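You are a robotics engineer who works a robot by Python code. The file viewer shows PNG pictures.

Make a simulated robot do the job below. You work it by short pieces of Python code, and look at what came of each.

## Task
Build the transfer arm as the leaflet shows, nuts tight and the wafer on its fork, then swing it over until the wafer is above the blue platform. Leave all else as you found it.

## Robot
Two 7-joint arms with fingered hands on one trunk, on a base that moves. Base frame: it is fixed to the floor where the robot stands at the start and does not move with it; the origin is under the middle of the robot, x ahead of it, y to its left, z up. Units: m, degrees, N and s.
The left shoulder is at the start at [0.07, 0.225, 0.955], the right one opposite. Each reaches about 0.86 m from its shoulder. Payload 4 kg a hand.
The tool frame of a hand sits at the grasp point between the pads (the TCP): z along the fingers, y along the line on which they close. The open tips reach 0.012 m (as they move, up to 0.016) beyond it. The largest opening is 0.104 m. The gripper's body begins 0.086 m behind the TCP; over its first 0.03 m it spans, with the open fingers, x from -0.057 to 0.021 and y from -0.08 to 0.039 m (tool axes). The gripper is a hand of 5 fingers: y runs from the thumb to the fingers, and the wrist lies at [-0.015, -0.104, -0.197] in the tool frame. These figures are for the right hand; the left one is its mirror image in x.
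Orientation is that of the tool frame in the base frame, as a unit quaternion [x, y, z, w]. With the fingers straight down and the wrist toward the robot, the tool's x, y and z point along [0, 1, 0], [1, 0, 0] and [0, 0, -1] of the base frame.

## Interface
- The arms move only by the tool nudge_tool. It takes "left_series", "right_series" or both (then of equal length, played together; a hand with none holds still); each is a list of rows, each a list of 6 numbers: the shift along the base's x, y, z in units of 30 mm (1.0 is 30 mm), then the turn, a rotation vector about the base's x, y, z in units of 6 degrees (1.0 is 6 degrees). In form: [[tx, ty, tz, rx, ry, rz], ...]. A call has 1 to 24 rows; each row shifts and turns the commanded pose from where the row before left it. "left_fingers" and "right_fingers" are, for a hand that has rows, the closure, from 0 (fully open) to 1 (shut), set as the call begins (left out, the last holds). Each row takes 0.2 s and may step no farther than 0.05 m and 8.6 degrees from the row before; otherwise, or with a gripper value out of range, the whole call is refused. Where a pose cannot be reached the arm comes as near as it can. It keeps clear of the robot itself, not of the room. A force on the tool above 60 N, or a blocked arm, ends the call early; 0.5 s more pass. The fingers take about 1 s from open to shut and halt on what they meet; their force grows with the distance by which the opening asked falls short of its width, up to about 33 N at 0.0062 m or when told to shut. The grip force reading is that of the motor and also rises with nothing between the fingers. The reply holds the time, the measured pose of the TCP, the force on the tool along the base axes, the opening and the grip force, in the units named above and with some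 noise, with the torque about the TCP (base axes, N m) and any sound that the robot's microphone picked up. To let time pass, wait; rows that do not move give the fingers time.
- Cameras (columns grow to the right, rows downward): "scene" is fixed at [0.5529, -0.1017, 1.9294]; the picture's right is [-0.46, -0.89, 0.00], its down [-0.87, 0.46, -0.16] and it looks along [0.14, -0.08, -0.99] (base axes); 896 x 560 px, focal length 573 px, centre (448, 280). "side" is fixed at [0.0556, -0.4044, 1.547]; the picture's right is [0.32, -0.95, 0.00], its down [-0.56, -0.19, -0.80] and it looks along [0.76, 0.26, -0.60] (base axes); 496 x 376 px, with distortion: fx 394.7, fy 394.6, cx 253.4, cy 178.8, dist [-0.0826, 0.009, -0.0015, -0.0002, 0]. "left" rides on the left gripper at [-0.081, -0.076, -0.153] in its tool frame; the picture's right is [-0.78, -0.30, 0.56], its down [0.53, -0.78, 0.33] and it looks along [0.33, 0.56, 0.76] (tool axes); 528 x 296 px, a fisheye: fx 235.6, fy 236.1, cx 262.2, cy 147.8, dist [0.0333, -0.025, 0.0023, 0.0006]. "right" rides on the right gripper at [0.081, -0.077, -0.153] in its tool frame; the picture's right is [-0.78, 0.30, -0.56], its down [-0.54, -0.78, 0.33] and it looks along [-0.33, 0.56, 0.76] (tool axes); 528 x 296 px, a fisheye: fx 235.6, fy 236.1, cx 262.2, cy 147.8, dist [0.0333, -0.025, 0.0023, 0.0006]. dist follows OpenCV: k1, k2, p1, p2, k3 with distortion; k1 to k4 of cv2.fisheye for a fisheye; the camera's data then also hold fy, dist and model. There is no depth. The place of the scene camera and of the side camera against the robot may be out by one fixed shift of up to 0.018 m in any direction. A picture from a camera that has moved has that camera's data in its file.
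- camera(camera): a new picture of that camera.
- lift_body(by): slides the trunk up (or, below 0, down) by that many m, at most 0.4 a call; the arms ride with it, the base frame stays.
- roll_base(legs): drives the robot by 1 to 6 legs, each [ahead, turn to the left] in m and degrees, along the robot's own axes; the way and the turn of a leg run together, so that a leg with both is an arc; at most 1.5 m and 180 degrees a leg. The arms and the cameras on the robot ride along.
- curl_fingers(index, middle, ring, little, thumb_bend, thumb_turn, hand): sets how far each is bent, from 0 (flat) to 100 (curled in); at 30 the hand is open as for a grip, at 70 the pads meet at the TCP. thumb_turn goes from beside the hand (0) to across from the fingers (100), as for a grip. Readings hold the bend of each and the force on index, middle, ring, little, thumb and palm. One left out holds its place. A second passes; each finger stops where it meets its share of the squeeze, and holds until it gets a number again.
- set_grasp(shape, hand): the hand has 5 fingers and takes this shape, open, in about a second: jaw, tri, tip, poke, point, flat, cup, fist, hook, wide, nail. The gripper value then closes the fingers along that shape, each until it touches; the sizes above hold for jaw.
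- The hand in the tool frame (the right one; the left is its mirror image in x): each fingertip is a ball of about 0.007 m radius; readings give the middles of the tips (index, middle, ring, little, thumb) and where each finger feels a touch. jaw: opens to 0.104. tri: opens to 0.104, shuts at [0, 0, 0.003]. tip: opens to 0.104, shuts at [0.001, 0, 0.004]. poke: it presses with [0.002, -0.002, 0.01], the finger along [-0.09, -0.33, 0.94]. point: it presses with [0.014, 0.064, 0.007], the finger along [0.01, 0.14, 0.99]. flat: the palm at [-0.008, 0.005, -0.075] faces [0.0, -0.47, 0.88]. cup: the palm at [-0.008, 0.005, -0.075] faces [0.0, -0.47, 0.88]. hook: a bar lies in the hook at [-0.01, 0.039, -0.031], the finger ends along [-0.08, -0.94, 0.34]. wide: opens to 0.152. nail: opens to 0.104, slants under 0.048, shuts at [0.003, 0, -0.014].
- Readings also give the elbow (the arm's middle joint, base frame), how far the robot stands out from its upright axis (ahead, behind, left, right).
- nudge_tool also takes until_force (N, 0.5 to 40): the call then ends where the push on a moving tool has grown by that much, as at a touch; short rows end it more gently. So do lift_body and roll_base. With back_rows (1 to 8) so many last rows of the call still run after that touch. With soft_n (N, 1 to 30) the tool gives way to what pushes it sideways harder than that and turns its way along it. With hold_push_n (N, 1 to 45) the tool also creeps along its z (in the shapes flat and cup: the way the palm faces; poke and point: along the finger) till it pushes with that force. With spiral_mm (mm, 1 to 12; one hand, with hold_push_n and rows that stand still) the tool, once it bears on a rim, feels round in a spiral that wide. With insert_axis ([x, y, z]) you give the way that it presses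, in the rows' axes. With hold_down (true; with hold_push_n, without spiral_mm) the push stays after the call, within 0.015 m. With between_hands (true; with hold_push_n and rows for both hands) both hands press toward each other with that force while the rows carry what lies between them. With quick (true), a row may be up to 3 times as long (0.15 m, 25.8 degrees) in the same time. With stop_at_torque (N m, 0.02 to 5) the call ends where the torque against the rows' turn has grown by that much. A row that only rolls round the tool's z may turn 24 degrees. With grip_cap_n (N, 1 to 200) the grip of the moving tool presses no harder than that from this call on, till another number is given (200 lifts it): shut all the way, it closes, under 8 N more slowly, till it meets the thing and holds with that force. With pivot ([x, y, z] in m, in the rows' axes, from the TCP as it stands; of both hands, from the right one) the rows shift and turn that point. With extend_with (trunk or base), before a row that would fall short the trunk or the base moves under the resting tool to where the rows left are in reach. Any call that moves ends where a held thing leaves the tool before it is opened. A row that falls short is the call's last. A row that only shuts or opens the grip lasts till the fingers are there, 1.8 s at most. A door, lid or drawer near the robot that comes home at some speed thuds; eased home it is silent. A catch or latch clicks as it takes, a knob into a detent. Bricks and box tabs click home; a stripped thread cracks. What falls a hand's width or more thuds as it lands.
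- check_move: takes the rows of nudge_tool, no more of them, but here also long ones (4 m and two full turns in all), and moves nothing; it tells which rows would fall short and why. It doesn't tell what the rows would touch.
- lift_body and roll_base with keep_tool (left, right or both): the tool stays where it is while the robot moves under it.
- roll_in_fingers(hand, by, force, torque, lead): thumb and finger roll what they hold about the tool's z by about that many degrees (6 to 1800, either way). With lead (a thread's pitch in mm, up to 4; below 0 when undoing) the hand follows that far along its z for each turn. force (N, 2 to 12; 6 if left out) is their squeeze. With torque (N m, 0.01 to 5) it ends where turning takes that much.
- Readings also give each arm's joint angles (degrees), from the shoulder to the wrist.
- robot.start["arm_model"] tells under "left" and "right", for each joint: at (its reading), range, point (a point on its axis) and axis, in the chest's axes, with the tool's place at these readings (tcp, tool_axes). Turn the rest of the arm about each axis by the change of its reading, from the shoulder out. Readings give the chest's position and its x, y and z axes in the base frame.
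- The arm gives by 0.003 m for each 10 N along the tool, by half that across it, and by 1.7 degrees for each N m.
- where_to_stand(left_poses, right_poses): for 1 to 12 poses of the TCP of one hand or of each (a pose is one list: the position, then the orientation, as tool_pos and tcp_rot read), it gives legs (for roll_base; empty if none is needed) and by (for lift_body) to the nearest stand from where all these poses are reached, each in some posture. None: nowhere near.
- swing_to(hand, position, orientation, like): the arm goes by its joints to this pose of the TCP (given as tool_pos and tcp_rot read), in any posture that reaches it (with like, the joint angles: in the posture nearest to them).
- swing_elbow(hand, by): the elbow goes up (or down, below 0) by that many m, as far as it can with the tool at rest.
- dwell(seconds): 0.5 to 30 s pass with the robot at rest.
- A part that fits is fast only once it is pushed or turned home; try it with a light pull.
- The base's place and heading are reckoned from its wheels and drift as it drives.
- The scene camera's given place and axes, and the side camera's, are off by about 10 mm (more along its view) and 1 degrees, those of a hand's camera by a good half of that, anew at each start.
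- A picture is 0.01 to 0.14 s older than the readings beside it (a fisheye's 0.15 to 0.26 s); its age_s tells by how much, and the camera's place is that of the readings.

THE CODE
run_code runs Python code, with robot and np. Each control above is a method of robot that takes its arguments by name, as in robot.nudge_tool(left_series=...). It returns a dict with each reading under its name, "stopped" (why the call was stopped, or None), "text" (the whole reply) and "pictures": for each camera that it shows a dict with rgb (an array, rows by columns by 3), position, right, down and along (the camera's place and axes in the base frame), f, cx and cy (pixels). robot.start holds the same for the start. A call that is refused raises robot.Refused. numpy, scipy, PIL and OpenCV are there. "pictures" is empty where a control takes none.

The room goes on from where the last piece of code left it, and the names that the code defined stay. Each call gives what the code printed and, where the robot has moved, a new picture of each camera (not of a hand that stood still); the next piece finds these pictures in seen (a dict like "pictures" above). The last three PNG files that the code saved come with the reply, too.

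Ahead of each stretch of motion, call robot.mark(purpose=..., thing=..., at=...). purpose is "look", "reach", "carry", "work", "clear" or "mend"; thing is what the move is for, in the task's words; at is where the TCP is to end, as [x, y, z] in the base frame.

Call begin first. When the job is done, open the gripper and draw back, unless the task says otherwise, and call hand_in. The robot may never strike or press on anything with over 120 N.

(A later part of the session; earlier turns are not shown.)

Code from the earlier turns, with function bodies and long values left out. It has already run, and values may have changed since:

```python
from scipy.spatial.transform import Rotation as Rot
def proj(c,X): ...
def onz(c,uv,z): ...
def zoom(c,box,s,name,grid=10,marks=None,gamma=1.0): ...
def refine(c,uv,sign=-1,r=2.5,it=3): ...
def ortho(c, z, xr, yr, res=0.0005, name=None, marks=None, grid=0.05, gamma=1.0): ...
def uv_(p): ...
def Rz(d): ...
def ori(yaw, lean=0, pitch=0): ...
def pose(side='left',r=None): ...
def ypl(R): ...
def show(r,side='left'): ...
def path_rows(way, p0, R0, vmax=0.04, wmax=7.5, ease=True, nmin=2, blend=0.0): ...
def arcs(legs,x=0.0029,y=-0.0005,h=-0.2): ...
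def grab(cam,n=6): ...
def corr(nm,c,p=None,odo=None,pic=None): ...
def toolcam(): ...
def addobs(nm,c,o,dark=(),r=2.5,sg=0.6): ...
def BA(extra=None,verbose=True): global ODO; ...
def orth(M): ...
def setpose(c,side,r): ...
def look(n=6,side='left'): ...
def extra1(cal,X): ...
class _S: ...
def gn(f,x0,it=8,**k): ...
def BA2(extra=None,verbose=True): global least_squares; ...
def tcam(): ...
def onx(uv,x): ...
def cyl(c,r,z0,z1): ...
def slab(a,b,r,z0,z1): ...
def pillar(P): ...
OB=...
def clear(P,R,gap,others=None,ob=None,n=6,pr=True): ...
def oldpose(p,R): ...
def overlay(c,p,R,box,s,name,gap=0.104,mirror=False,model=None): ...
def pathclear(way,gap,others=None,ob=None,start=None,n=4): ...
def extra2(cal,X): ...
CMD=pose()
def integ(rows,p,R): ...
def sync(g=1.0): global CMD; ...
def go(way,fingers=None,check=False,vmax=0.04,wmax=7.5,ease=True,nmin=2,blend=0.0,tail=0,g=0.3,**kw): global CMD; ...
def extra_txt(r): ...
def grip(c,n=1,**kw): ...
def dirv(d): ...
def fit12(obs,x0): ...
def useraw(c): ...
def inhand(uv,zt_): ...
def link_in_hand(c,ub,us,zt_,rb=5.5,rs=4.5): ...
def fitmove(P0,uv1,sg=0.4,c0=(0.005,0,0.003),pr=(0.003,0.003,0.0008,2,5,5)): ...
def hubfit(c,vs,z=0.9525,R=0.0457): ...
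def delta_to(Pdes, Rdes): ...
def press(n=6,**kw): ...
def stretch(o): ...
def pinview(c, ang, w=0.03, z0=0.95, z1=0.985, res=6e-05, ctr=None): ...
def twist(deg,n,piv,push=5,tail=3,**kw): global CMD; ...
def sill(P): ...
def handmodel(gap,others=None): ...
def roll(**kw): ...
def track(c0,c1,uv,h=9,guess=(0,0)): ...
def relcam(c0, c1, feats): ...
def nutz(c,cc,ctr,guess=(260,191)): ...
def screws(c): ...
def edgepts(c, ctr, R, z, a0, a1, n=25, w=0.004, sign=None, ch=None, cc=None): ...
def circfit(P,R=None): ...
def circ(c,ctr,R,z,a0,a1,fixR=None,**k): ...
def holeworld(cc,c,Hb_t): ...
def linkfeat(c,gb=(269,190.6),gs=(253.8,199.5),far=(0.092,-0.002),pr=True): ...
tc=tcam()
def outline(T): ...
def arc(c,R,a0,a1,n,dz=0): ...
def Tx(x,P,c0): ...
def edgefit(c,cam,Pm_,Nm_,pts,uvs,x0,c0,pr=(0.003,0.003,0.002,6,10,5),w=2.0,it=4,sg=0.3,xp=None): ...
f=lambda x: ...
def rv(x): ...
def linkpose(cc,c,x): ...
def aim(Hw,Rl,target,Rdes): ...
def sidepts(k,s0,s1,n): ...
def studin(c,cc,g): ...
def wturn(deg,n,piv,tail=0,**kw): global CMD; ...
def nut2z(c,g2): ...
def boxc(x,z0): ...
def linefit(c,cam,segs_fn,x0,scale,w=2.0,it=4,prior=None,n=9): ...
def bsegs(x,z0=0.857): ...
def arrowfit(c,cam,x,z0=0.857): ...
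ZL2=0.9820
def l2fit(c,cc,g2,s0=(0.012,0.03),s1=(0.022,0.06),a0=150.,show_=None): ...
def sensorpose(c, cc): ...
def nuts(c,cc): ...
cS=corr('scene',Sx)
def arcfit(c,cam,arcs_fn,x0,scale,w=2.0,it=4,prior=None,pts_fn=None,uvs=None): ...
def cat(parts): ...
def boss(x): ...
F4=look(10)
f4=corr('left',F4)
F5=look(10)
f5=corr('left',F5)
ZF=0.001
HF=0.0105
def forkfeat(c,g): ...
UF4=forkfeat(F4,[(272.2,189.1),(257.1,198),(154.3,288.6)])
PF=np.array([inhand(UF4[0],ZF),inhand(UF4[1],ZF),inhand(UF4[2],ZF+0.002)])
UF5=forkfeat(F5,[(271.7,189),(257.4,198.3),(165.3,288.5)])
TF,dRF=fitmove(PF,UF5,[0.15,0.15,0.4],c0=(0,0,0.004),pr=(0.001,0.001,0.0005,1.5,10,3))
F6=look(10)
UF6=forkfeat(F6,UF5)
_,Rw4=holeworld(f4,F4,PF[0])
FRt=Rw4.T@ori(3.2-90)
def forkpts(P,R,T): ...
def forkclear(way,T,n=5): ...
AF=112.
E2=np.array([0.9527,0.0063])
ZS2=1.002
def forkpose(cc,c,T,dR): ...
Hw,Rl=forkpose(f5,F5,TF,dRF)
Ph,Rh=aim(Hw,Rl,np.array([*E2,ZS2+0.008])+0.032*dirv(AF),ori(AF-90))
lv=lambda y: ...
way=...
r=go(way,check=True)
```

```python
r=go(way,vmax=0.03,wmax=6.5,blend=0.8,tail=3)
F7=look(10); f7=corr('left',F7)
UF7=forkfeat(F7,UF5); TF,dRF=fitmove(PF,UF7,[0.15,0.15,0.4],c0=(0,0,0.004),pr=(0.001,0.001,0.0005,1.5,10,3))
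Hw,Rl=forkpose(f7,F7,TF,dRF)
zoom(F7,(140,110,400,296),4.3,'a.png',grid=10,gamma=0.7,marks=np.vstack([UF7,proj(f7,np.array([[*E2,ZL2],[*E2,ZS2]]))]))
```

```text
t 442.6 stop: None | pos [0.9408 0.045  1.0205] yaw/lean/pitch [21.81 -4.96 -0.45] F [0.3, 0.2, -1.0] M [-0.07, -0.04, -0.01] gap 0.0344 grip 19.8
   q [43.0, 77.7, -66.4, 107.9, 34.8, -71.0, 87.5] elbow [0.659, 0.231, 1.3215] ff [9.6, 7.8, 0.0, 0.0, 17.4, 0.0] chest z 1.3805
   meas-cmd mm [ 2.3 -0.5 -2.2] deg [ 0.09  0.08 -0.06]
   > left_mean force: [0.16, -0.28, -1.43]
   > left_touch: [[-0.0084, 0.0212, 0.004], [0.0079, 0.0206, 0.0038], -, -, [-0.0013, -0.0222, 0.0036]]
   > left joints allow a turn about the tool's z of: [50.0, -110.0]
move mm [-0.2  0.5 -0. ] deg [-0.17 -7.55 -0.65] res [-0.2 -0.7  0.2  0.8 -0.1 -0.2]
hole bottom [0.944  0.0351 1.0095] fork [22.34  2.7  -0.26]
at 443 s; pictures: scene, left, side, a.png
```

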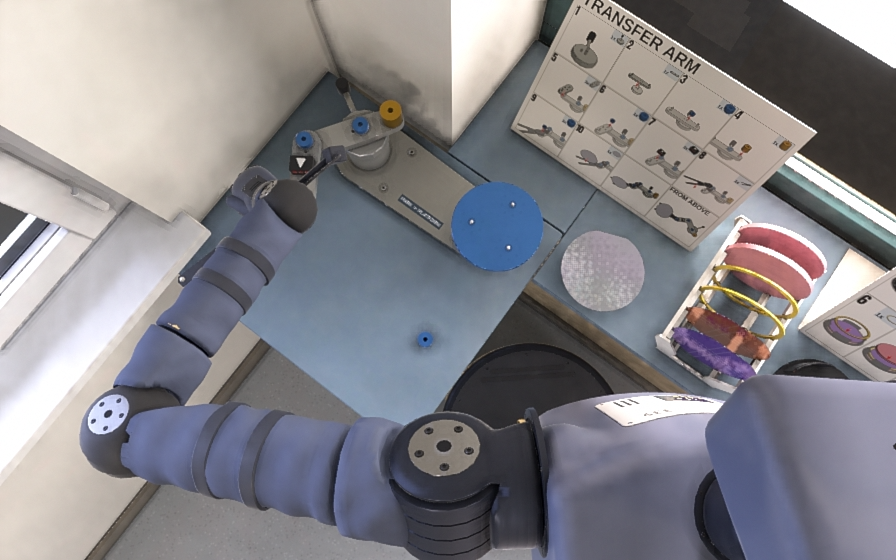

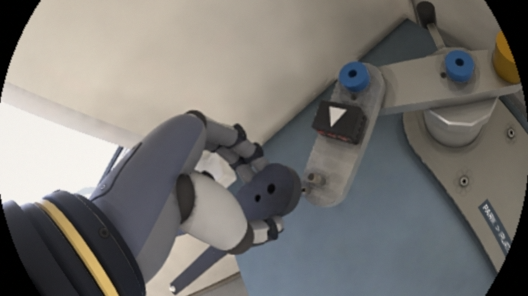

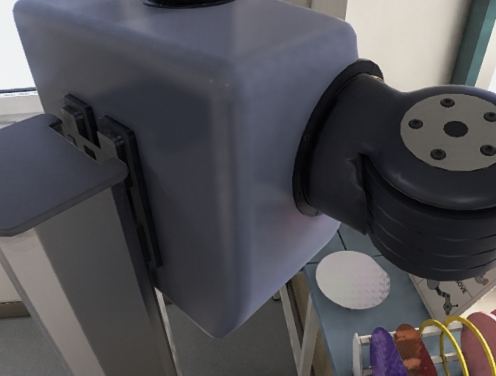

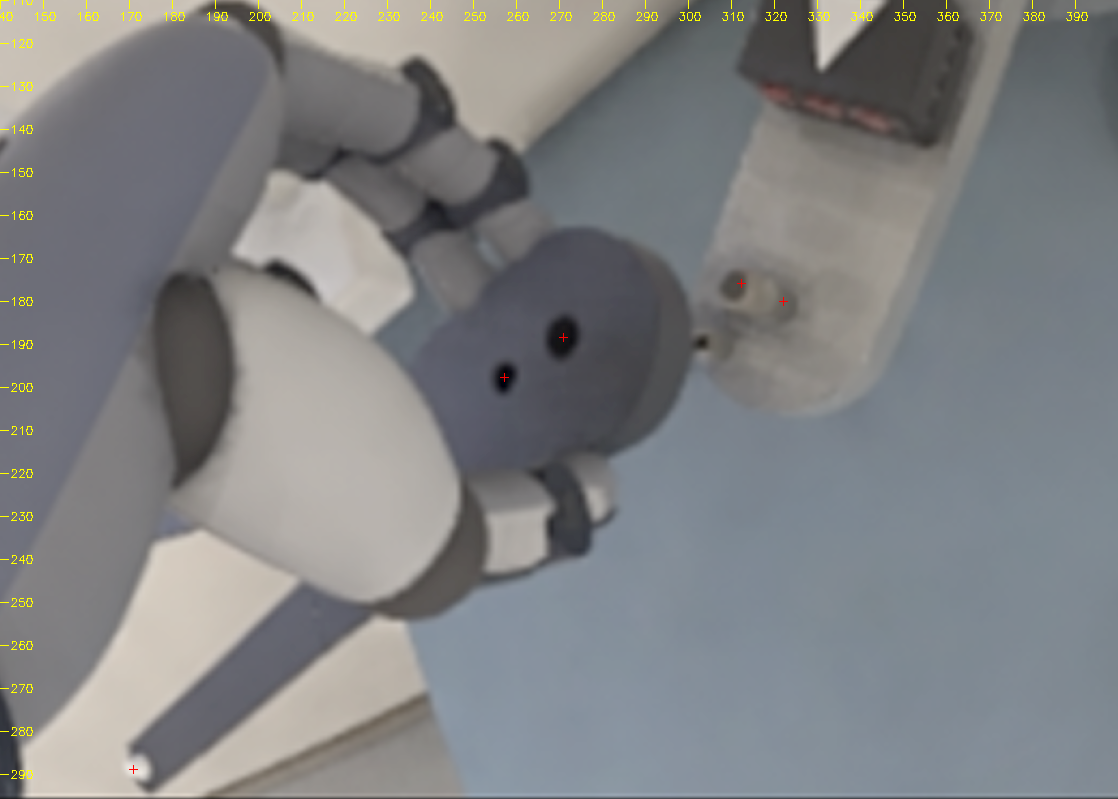

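```python
# tine edges as they lay on the table (tool frame)
zt_=ZF+HF-0.002
eA=np.array([inhand(u,zt_) for u in [(153,283),(200,244)]]); eB=np.array([inhand(u,zt_) for u in [(159,294.3),(219,253)]])
def lp(e,n): 
    d=(e[1]-e[0])/np.linalg.norm(e[1]-e[0]); return np.array([e[0]+(e[1]-e[0])*t for t in np.linspace(0.1,0.8,n)]),np.array([np.cross(d,[0,0,1.])]*n)
parts=[lp(eA,10),lp(eB,10),arc(PF[0],0.022,100,150,8),arc(PF[0],0.022,165,235,10,HF)]
PFm=np.vstack([a for a,b in parts]); NFm=np.vstack([b for a,b in parts])
_,E=edgefit(F4,tc,PFm,NFm,PF[:2],UF4[:2],np.zeros(6),PF[0],pr=(1e-5,1e-5,1e-5,1e-3,1e-3,1e-3),w=2.0,it=1)
PFm=np.array([inhand(e,p[2]) for e,p in zip(E,PFm)])
C0=np.array([0,0,0.004])
def forkfit(c,x0,gu,both=True):
    U=np.array([refine(c,gu[0],-1,5.5),refine(c,gu[1],-1,4.5)]); k=slice(0,2) if both else slice(1,2)
    x,E=edgefit(c,tc,PFm,NFm,PF[k],U[k],x0,C0,pr=(0.001,0.001,0.0005,1.5,10,3),w=2.5); return x,(lambda P:Tx(x,np.array(P),C0)),rv(x[3:]),U
xF,TF,dRF,U=forkfit(F5,[0,0,0,-0.4,-4.6,-0.3],UF5)
xF,TF,dRF,U=forkfit(F7,[0,0.0005,0,-0.2,-8,-0.6],UF7); Hw,Rl=forkpose(f7,F7,TF,dRF)
st=refine(F7,(310.5,176.7),-1,4); dt=refine(F7,(303,189.7),-1,2.2)
for z in (1.000,1.002,1.004): print(z,np.round(onz(f7,st,z),4))
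for z in (0.989,0.991): print(z,np.round(onz(f7,dt,z),4))
n1,n2,a1=nuts(F7,f7); print('model E2',n2+0.1*dirv(a1+68.7))
xe,E=arcfit(F7,f7,lambda x:cat([arc([x[0],x[1],ZL2],x[2],135,170,8),arc([x[0],x[1],ZL2-0.014],x[2],185,240,10),arc([x[0],x[1],ZL2],x[2],55,62,3)]),[*E2,0.0215],1e-3,w=2,prior=[1,1,0.0003])
zoom(F7,(285,150,365,220),13,'a.png',grid=10,gamma=0.8,marks=np.vstack([E,st,dt]))
```

```text
fit mm [-0. -0.  0.] deg [-0. -0. -0.] sd [0. 0. 0.] [0. 0. 0.] rms 0.8
fit mm [-0.2  -0.05 -0.02] deg [-0.07 -5.36  0.24] sd [0.2 0.2 0.4] [1.1 0.7 0.4] rms 0.72
fit mm [-0.22  0.43  0.05] deg [ 0.82 -8.15 -0.03] sd [0.2 0.2 0.4] [1.2 0.6 0.4] rms 0.9
hole bottom [0.9438 0.0349 1.0095] fork [21.73  3.31 -1.26]
1.0 [0.9531 0.0088 1.    ]
1.002 [0.9525 0.0078 1.002 ]
1.004 [0.952  0.0069 1.004 ]
0.989 [0.9455 0.0226 0.989 ]
0.991 [0.945  0.0216 0.991 ]
nut2 [ 1.0382 -0.0427  0.9985] nut1 [ 1.0245 -0.1418  0.984 ] dist 0.1001 L1 dir 82.09
model E2 [0.95095954 0.00605258 0.9985    ]
fit [0.9508 0.007  0.0211] sd [0.0003 0.0001 0.0002] rms 1.01
at 443 s; pictures: a.png
```

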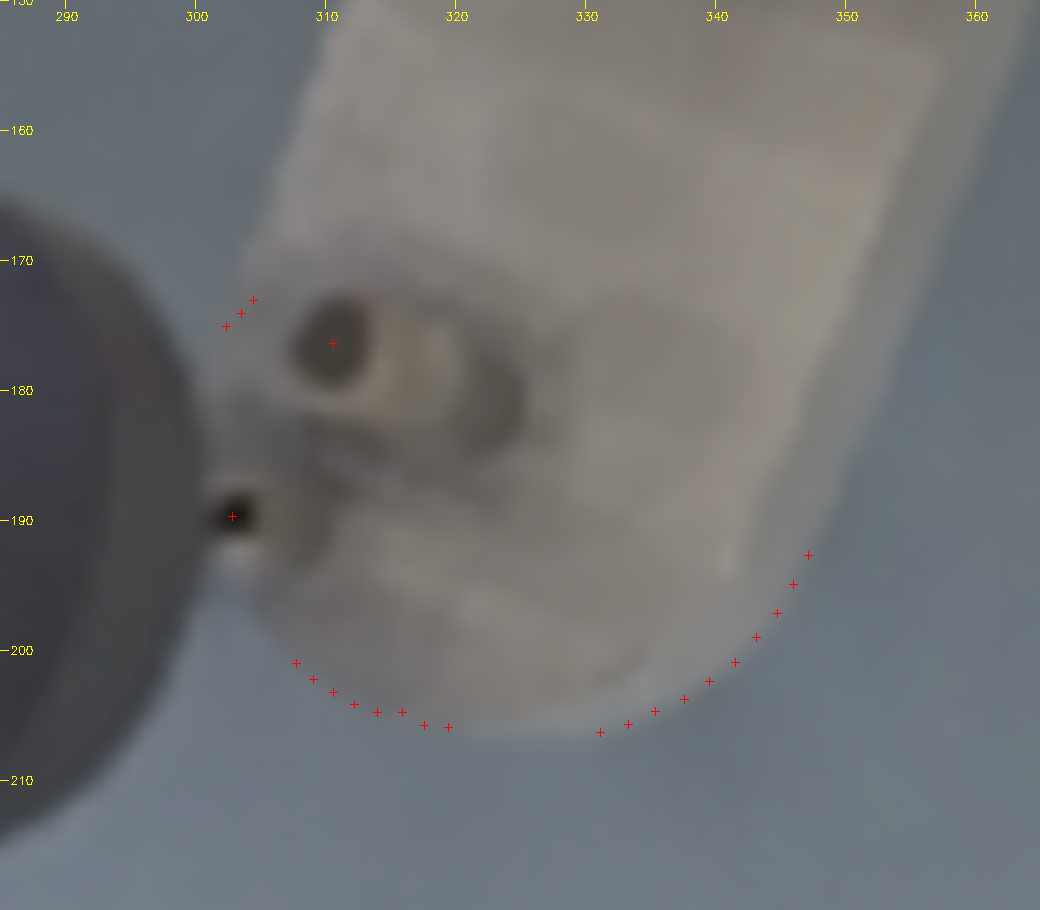

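```python
sb=onz(f7,(321.2,180.5),ZL2); print(sb)
E2w=np.array([0.9515,0.0066,1.005]); AF=113.2
rel2=Rz(-a1)@(E2w-n2); print(rel2); relA=AF-a1
xe7=xe.copy(); n2_7=n2.copy(); a1_7=a1
xm=xF*[1,1,1,0.4,1,1]+[0,0,0,0,-0.8,-0.2]
Hw,Rl=forkpose(f7,F7,lambda P:Tx(xm,np.array(P),C0),rv(xm[3:]))
t=aim(Hw,Rl,E2w+[0,0,0.0055],ori(AF-90))
r=go([(CMD[0]*0.6+t[0]*0.4+[0,0,0.003],t[1]),t],vmax=0.01,wmax=3,blend=0.3,tail=2,fingers=1.0,grip_cap_n=24)
F8=look(8); f8=corr('left',F8)
xF,TF,dRF,U=forkfit(F8,xm,U); Hw,Rl=forkpose(f8,F8,TF,dRF)
n1,n2,a1=nuts(F8,f8); S8=n2+Rz(a1)@rel2; print('stud',S8,'AF',a1+relA)
zoom(F8,(140,110,400,296),4.3,'a.png',grid=10,gamma=0.7,marks=proj(f8,np.vstack([arc([*(S8[:2]+xe7[:2]-E2w[:2]),ZL2-0.014],0.0211,185,240,8)[0],S8])))
```

```text
[0.95244242 0.00719361 0.982     ]
[0.03694168 0.0927091  0.0065    ]
hole bottom [0.9439 0.0348 1.0097] fork [21.92  4.1  -0.77]
t 444.1 stop: None | pos [0.9467 0.0158 1.0244] yaw/lean/pitch [22.9  -9.26  0.05] F [-0.1, 0.8, -1.7] M [-0.09, -0.06, 0.02] gap 0.033 grip 24.4
   q [46.0, 70.4, -66.0, 106.1, 33.0, -81.8, 85.9] elbow [0.6841, 0.2073, 1.2988] ff [12.2, 9.3, 0.0, 0.0, 21.3, 0.0] chest z 1.3805
   meas-cmd mm [-0.  -0.4  0.8] deg [ 0.14  0.37 -0.21]
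   > left_mean force: [0.2, 0.3, -1.66]
   > left_touch: [[-0.0091, 0.0199, 0.0026], [0.008, 0.0188, 0.0036], -, -, [-0.0005, -0.023, 0.0025]]
   > left joints allow a turn about the tool's z of: [220.0, -110.0]
fit mm [-0.14 -0.18 -0.1 ] deg [ 0.75 -8.97  1.3 ] sd [0.2 0.2 0.4] [1.1 0.6 0.4] rms 0.61
hole bottom [0.9488 0.0062 1.013 ] fork [21.55 -0.16 -0.8 ]
nut2 [ 1.0383 -0.0433  0.9985] nut1 [ 1.0243 -0.1429  0.984 ] dist 0.1005 L1 dir 82.01
stud [0.95164079 0.00614157 1.005     ] AF 113.12049053226967
at 444 s; pictures: scene, left, side, a.png
```

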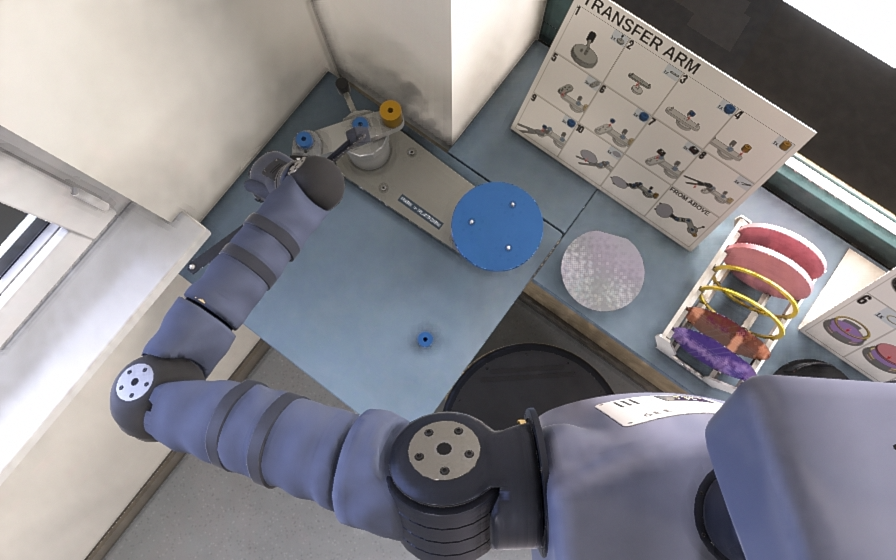

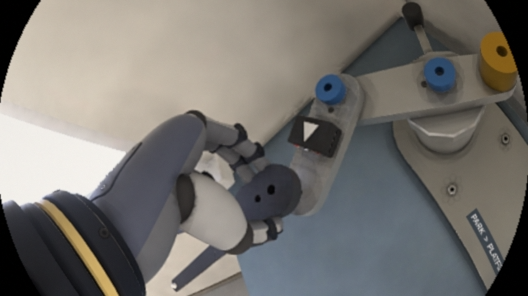

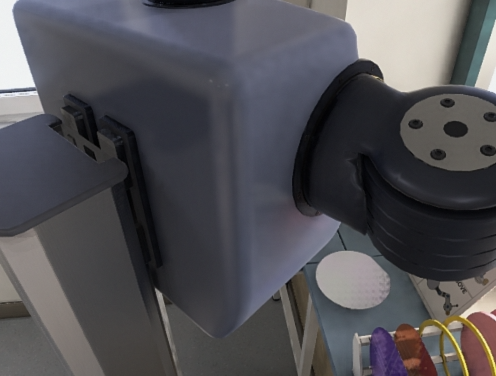

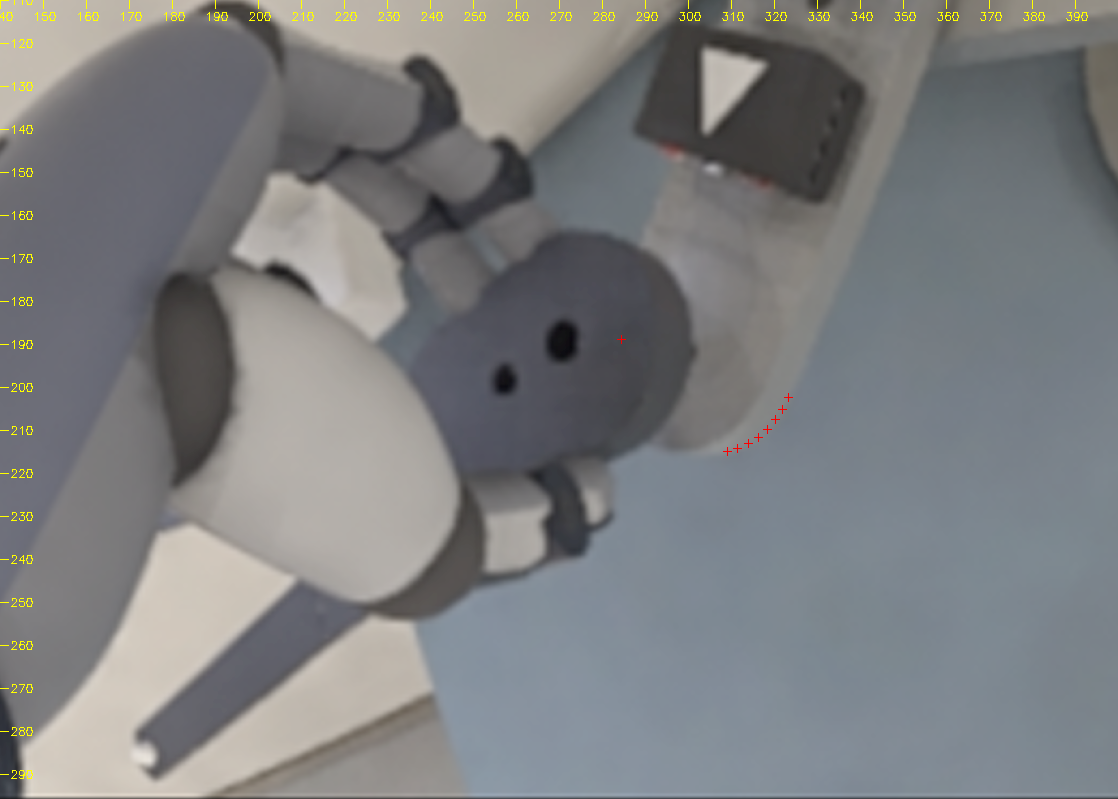

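```python
rel2=Rz(-a1_7)@(np.array([0.9520,0.0070,1.004])-n2_7); S8=n2+Rz(a1)@rel2
Rd=ori(a1+relA-90)@rv([0.3,0,0])
t1=aim(Hw,Rl,S8+[0,0,0.004],Rd); t2=aim(Hw,Rl,S8+[0,0,-0.024],Rd)
r=go([t1],vmax=0.003,wmax=1,tail=1)
F9=look(8); f9=corr('left',F9)
xF,TF,dRF,U=forkfit(F9,xF,U); Hw,Rl=forkpose(f9,F9,TF,dRF)
n1,n2,a1=nuts(F9,f9); S9=n2+Rz(a1)@rel2; print('stud',S9,'AF',a1+relA,'diff',np.round((S9-Hw)*1000,1))
dd=(S9-Hw)*[1,1,0]
if np.linalg.norm(dd)<0.003 and abs(ypl(Rl)[1])<2.5:
    t1=aim(Hw,Rl,S9*[1,1,0]+[0,0,Hw[2]-0.001],Rd); t2=aim(Hw,Rl,S9+[0,0,-0.024],Rd)
    r=go([t1,t2],vmax=0.0018,wmax=0.8,until_force=3)
    F10=look(8); f10=corr('left',F10)
    xF,TF,dRF,U=forkfit(F10,xF,U); Hw,Rl=forkpose(f10,F10,TF,dRF)
    n1,n2,a1=nuts(F10,f10); S10=n2+Rz(a1)@rel2; print('stud',S10,'AF',a1+relA,'diff',np.round((S10-Hw)*1000,1))
    zoom(F10,(140,110,400,296),4.3,'a.png',grid=10,gamma=0.7)
```

```text
t 445.2 stop: None | pos [0.9486 0.016  1.0186] yaw/lean/pitch [24.68 -8.77  0.51] F [-0.3, 0.6, -1.6] M [-0.06, -0.02, 0.0] gap 0.0332 grip 24.0
   q [45.4, 69.7, -66.0, 105.2, 32.1, -81.8, 87.8] elbow [0.6837, 0.2039, 1.2934] ff [12.5, 9.4, 0.0, 0.1, 21.9, 0.0] chest z 1.3805
   meas-cmd mm [-1.1 -0.3 -0.2] deg [-0.21  0.17  0.06]
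   > left_touch: [[-0.0088, 0.0209, 0.0038], [0.0089, 0.0189, 0.0042], -, -, [-0.0011, -0.0231, 0.0032]]
   > left joints allow a turn about the tool's z of: [220.0, -110.0]
fit mm [-0.69  0.06  0.01] deg [ 0.43 -9.62  0.02] sd [0.2 0.2 0.4] [1.1 0.6 0.4] rms 0.45
hole bottom [0.9519 0.0061 1.0072] fork [24.57  0.97  0.08]
nut2 [ 1.0392 -0.0437  0.9985] nut1 [ 1.0257 -0.1435  0.984 ] dist 0.1007 L1 dir 82.3
stud [0.95277343 0.00570423 1.004     ] AF 113.40843576146293 diff [ 0.9 -0.4 -3.2]
t 447.9 stop: stopped in row 11 (left hand): the force on the tool changed by as much as was asked; the commanded pose now lies on the row's line, as far along as the tool got | pos [0.95   0.0164 1.0087] yaw/lean/pitch [23.3  -9.48  0.22] F [-1.0, 0.5, -2.3] M [-0.1, -0.04, -0.04] gap 0.0329 grip 24.3
   q [44.9, 68.8, -66.4, 103.9, 31.4, -80.8, 86.4] elbow [0.6877, 0.201, 1.2893] ff [12.3, 9.4, 0.0, 0.0, 22.4, 0.1] chest z 1.3804
   meas-cmd mm [-0.6  0.6 17. ] deg [-0.35 -0.06  0.12]
   > left_touch: [[-0.0085, 0.0211, 0.0034], [0.0082, 0.019, 0.0037], -, -, [-0.0008, -0.0233, 0.0025]]
   > left joints allow a turn about the tool's z of: [220.0, -110.0]
fit mm [-0.42 -0.05 -0.27] deg [ 1.1  -9.41  0.35] sd [0.2 0.3 0.5] [1.2 0.6 0.4] rms 1.02
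hole bottom [0.9526 0.0067 0.9975] fork [22.92  0.05 -0.91]
nut2 [ 1.0388 -0.043   0.9985] nut1 [ 1.0248 -0.1423  0.984 ] dist 0.1003 L1 dir 82.01
stud [0.95262124 0.00687028 1.004     ] AF 113.11465126147243 diff [0.  0.2 6.5]
at 448 s; pictures: scene, left, side, a.png
```

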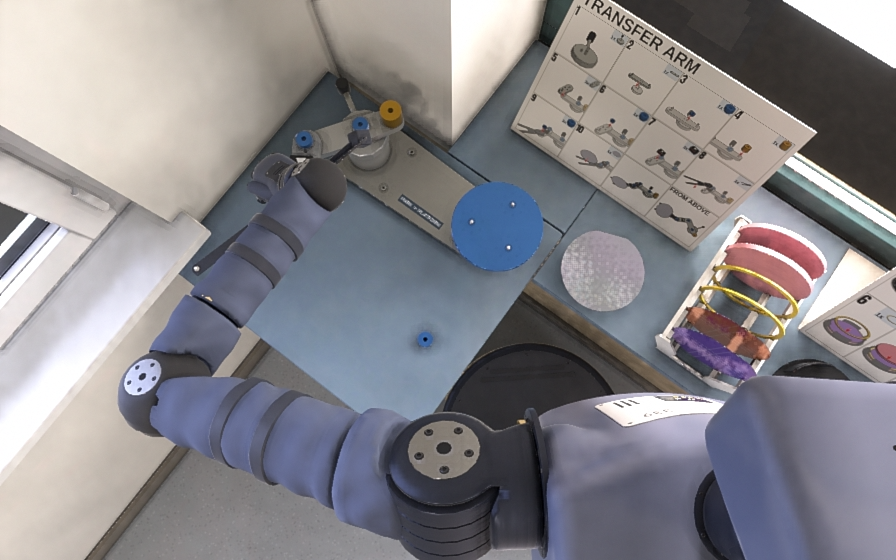

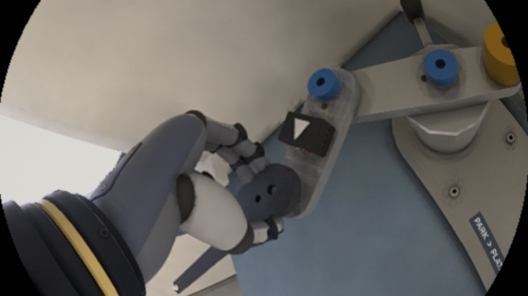

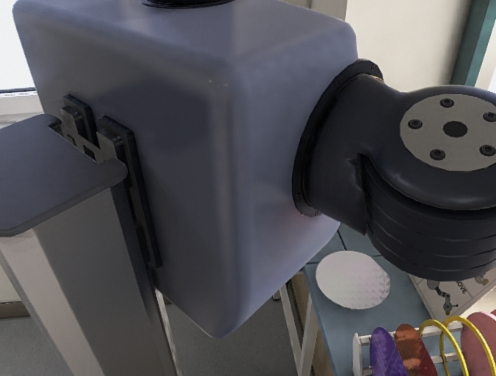

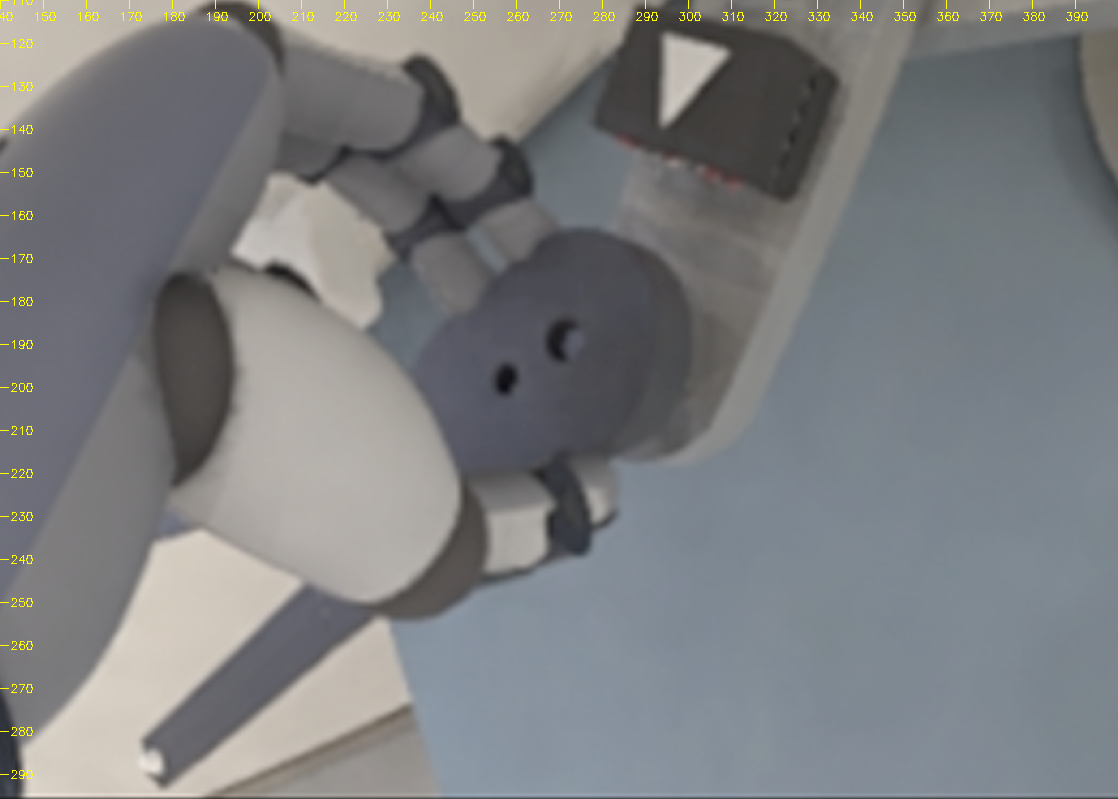

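```python
r=go([(CMD[0]+[0,0,-0.018],CMD[1])],vmax=0.002,until_force=4.5)
F11=look(8); f11=corr('left',F11)
xF,TF,dRF,U=forkfit(F11,xF,U,both=False); Hw,Rl=forkpose(f11,F11,TF,dRF)
n1,n2,a1=nuts(F11,f11); S11=n2+Rz(a1)@rel2; print('stud',S11,'AF',a1+relA,'diff',np.round((S11-Hw)*1000,1))
zoom(F11,(140,110,400,296),4.3,'a.png',grid=10,gamma=0.7)
```

```text
t 449.6 stop: stopped in row 6 (left hand): the force on the tool changed by as much as was asked; the commanded pose now lies on the row's line, as far along as the tool got | pos [0.9499 0.0158 1.0042] yaw/lean/pitch [23.29 -9.44  0.37] F [0.0, 1.3, -0.8] M [-0.08, -0.01, 0.0] gap 0.033 grip 23.9
   q [44.4, 68.4, -66.4, 103.5, 30.9, -80.5, 86.7] elbow [0.6845, 0.1988, 1.2873] ff [12.6, 10.0, 0.0, 0.1, 22.5, 0.0] chest z 1.3804
   meas-cmd mm [-0.1 -0.6 13.5] deg [ 0.03 -0.16 -0.01]
   > left_touch: [[-0.0093, 0.0201, 0.0034], [0.0075, 0.0192, 0.0038], -, -, [0.0004, -0.0233, 0.0033]]
   > left joints allow a turn about the tool's z of: [220.0, -110.0]
fit mm [-0.3  -0.15 -0.29] deg [  0.52 -10.38   0.95] sd [0.3 0.3 0.5] [1.2 0.7 0.4] rms 1.33
hole bottom [0.9524 0.006  0.9932] fork [22.26  1.05 -0.21]
nut2 [ 1.0385 -0.0435  0.9985] nut1 [ 1.0245 -0.1427  0.984 ] dist 0.1001 L1 dir 81.94
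stud [0.95240967 0.00644187 1.004     ] AF 113.04761955911442 diff [ 0.   0.4 10.8]
at 450 s; pictures: scene, left, side, a.png
```

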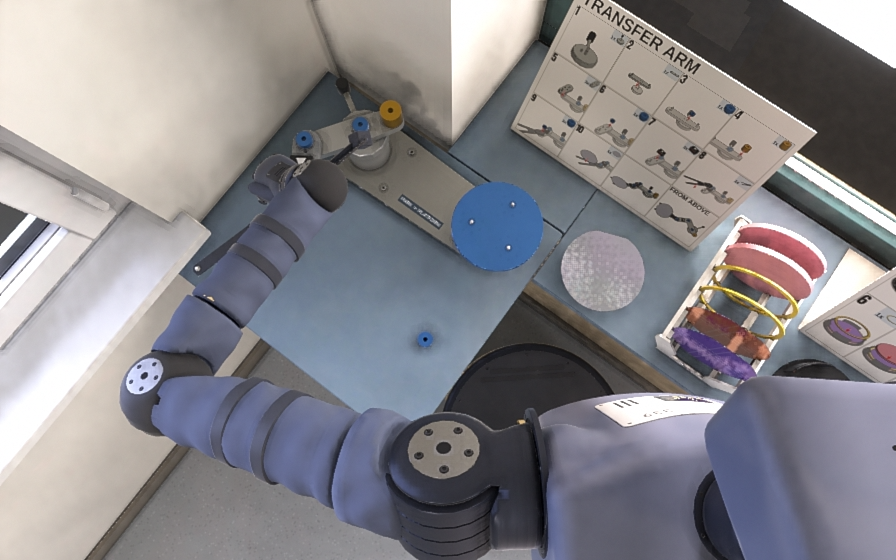

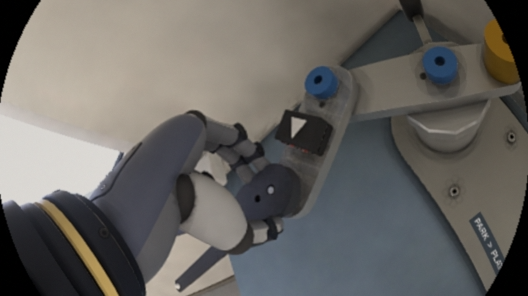

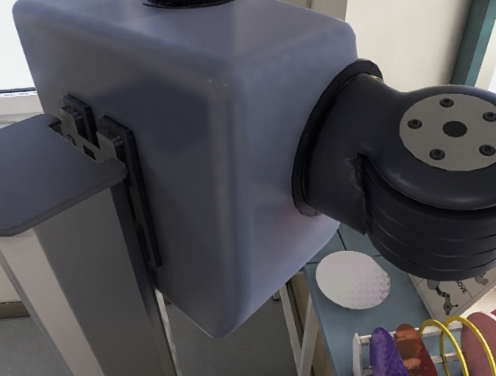

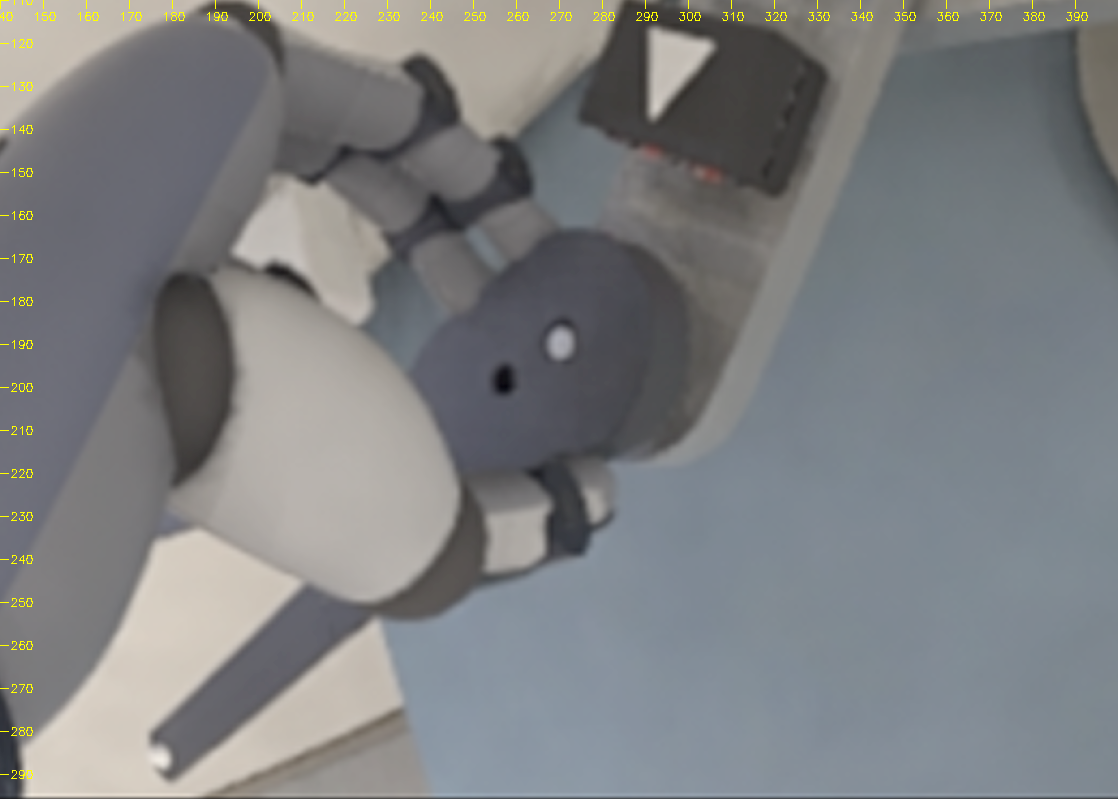

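```python
robot.mark(purpose='work',thing='fork',at=[float(x) for x in CMD[0]-[0,0,0.011]])
r=twist(2.0,4,np.array([Hw[0],Hw[1],CMD[0][2]]),push=4,tail=3)
F12=look(8); f12=corr('left',F12)
xF,TF,dRF,U=forkfit(F12,xF,U,both=False); Hw,Rl=forkpose(f12,F12,TF,dRF)
n1,n2,a1=nuts(F12,f12); S12=n2+Rz(a1)@rel2; print('stud',S12,'AF',a1+relA,'diff',np.round((S12-Hw)*1000,1))
zoom(F12,(140,110,400,296),4.3,'a.png',grid=10,gamma=0.7)
```

```text
t 451.3 stop: None | pos [0.95   0.0153 1.0003] yaw/lean/pitch [25.05 -9.47  0.36] F [-1.9, 2.1, -0.7] M [-0.07, -0.02, 0.03] gap 0.033 grip 24.0
   q [44.1, 67.6, -66.3, 102.6, 30.8, -81.2, 88.0] elbow [0.6862, 0.1977, 1.2841] ff [12.3, 9.8, 0.0, 0.1, 22.7, 0.1] chest z 1.3808
   > left_mean force: [-1.1, 2.0, -0.61]
   > left_touch: [[-0.0091, 0.02, 0.0033], [0.008, 0.0187, 0.0047], -, -, [-0.0001, -0.0234, 0.003]]
   > left joints allow a turn about the tool's z of: [220.0, -110.0]
fit mm [-0.46 -0.28 -0.29] deg [  0.02 -10.1    1.14] sd [0.3 0.3 0.5] [1.1 0.7 0.4] rms 1.38
hole bottom [0.9527 0.0054 0.9892] fork [23.79  0.73  0.25]
nut2 [ 1.0389 -0.0439  0.9985] nut1 [ 1.0251 -0.1427  0.984 ] dist 0.0998 L1 dir 82.06
stud [0.95269525 0.00587838 1.004     ] AF 113.1675253856319 diff [-0.   0.4 14.8]
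at 451 s; pictures: scene, left, side, a.png
```

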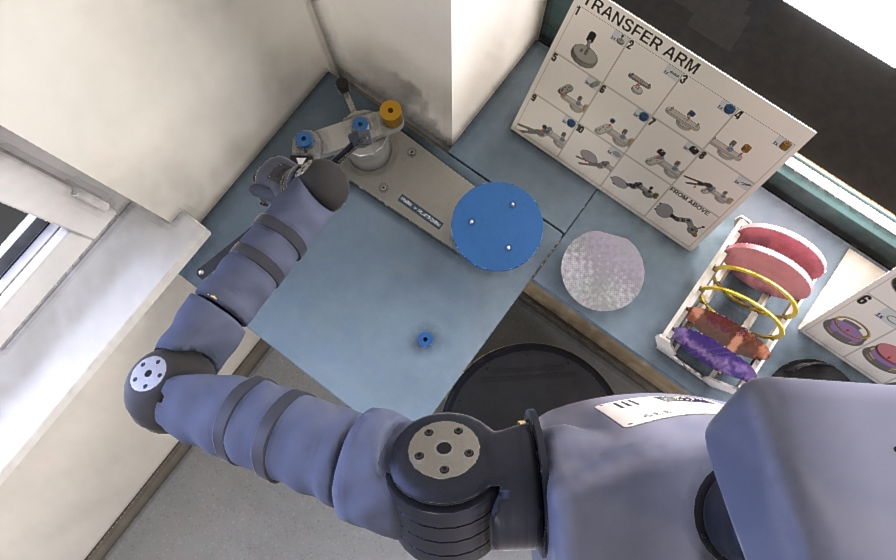

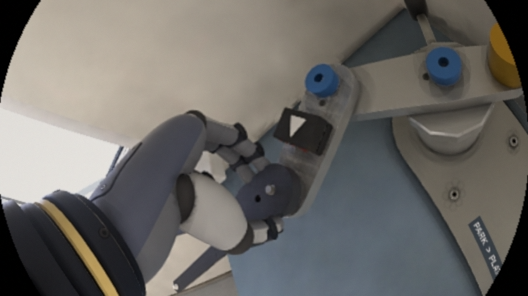

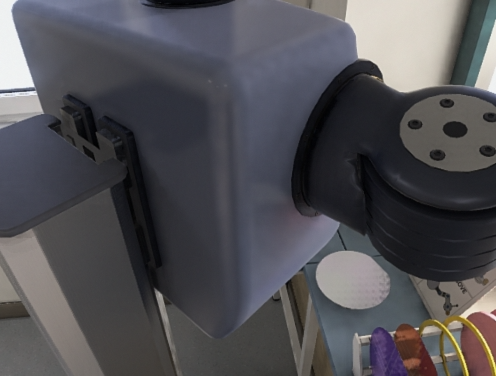

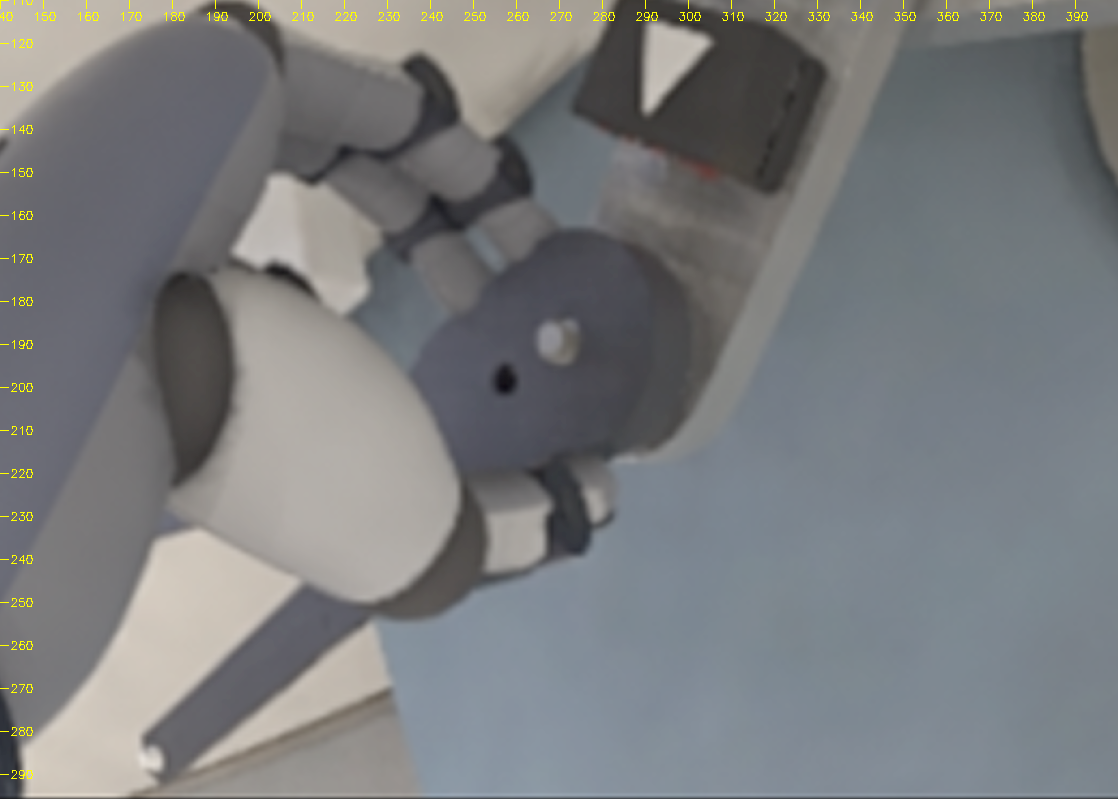

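```python
p0=CMD[0]+0.0007*dirv(118)
r=go([(p0+[0,0,-0.001],CMD[1]),(p0+[0,0,-0.010],CMD[1])],vmax=0.0014,until_force=5)
F13=look(8); f13=corr('left',F13)
xF,TF,dRF,U=forkfit(F13,xF,U,both=False); Hw,Rl=forkpose(f13,F13,TF,dRF)
n1,n2,a1=nuts(F13,f13); S13=n2+Rz(a1)@rel2; print('stud',S13,'AF',a1+relA,'diff',np.round((S13-Hw)*1000,1))
zoom(F13,(220,130,340,240),9,'a.png',grid=10,gamma=0.7)
```

```text
t 453.2 stop: stopped in row 7 (left hand): the force on the tool changed by as much as was asked; the commanded pose now lies on the row's line, as far along as the tool got | pos [0.9477 0.0163 0.9948] yaw/lean/pitch [24.89 -9.48  0.35] F [0.4, 0.5, 0.5] M [-0.08, -0.1, 0.01] gap 0.0332 grip 23.9
   q [43.5, 67.6, -66.4, 102.4, 30.3, -80.7, 88.4] elbow [0.6873, 0.1952, 1.2826] ff [13.9, 9.7, 0.0, 0.0, 22.1, 0.0] chest z 1.3807
   meas-cmd mm [-2.   0.4  4.5] deg [-0.    0.01 -0.16]
   > left_touch: [[-0.0099, 0.0212, 0.0052], [0.0093, 0.0191, 0.0033], -, -, [-0.0012, -0.0234, 0.0031]]
   > left joints allow a turn about the tool's z of: [220.0, -110.0]
fit mm [-1.05 -0.26 -0.03] deg [-0.05 -8.3  -2.04] sd [0.2 0.3 0.5] [1.2 0.7 0.5] rms 1.51
hole bottom [0.9511 0.0064 0.983 ] fork [26.79 -1.05  0.58]
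nut2 [ 1.0366 -0.044   0.9985] nut1 [ 1.0223 -0.1425  0.984 ] dist 0.0996 L1 dir 81.71
stud [0.9507101  0.00630173 1.004     ] AF 112.82129108114844 diff [-0.4 -0.1 21. ]
at 453 s; pictures: scene, left, side, a.png
```

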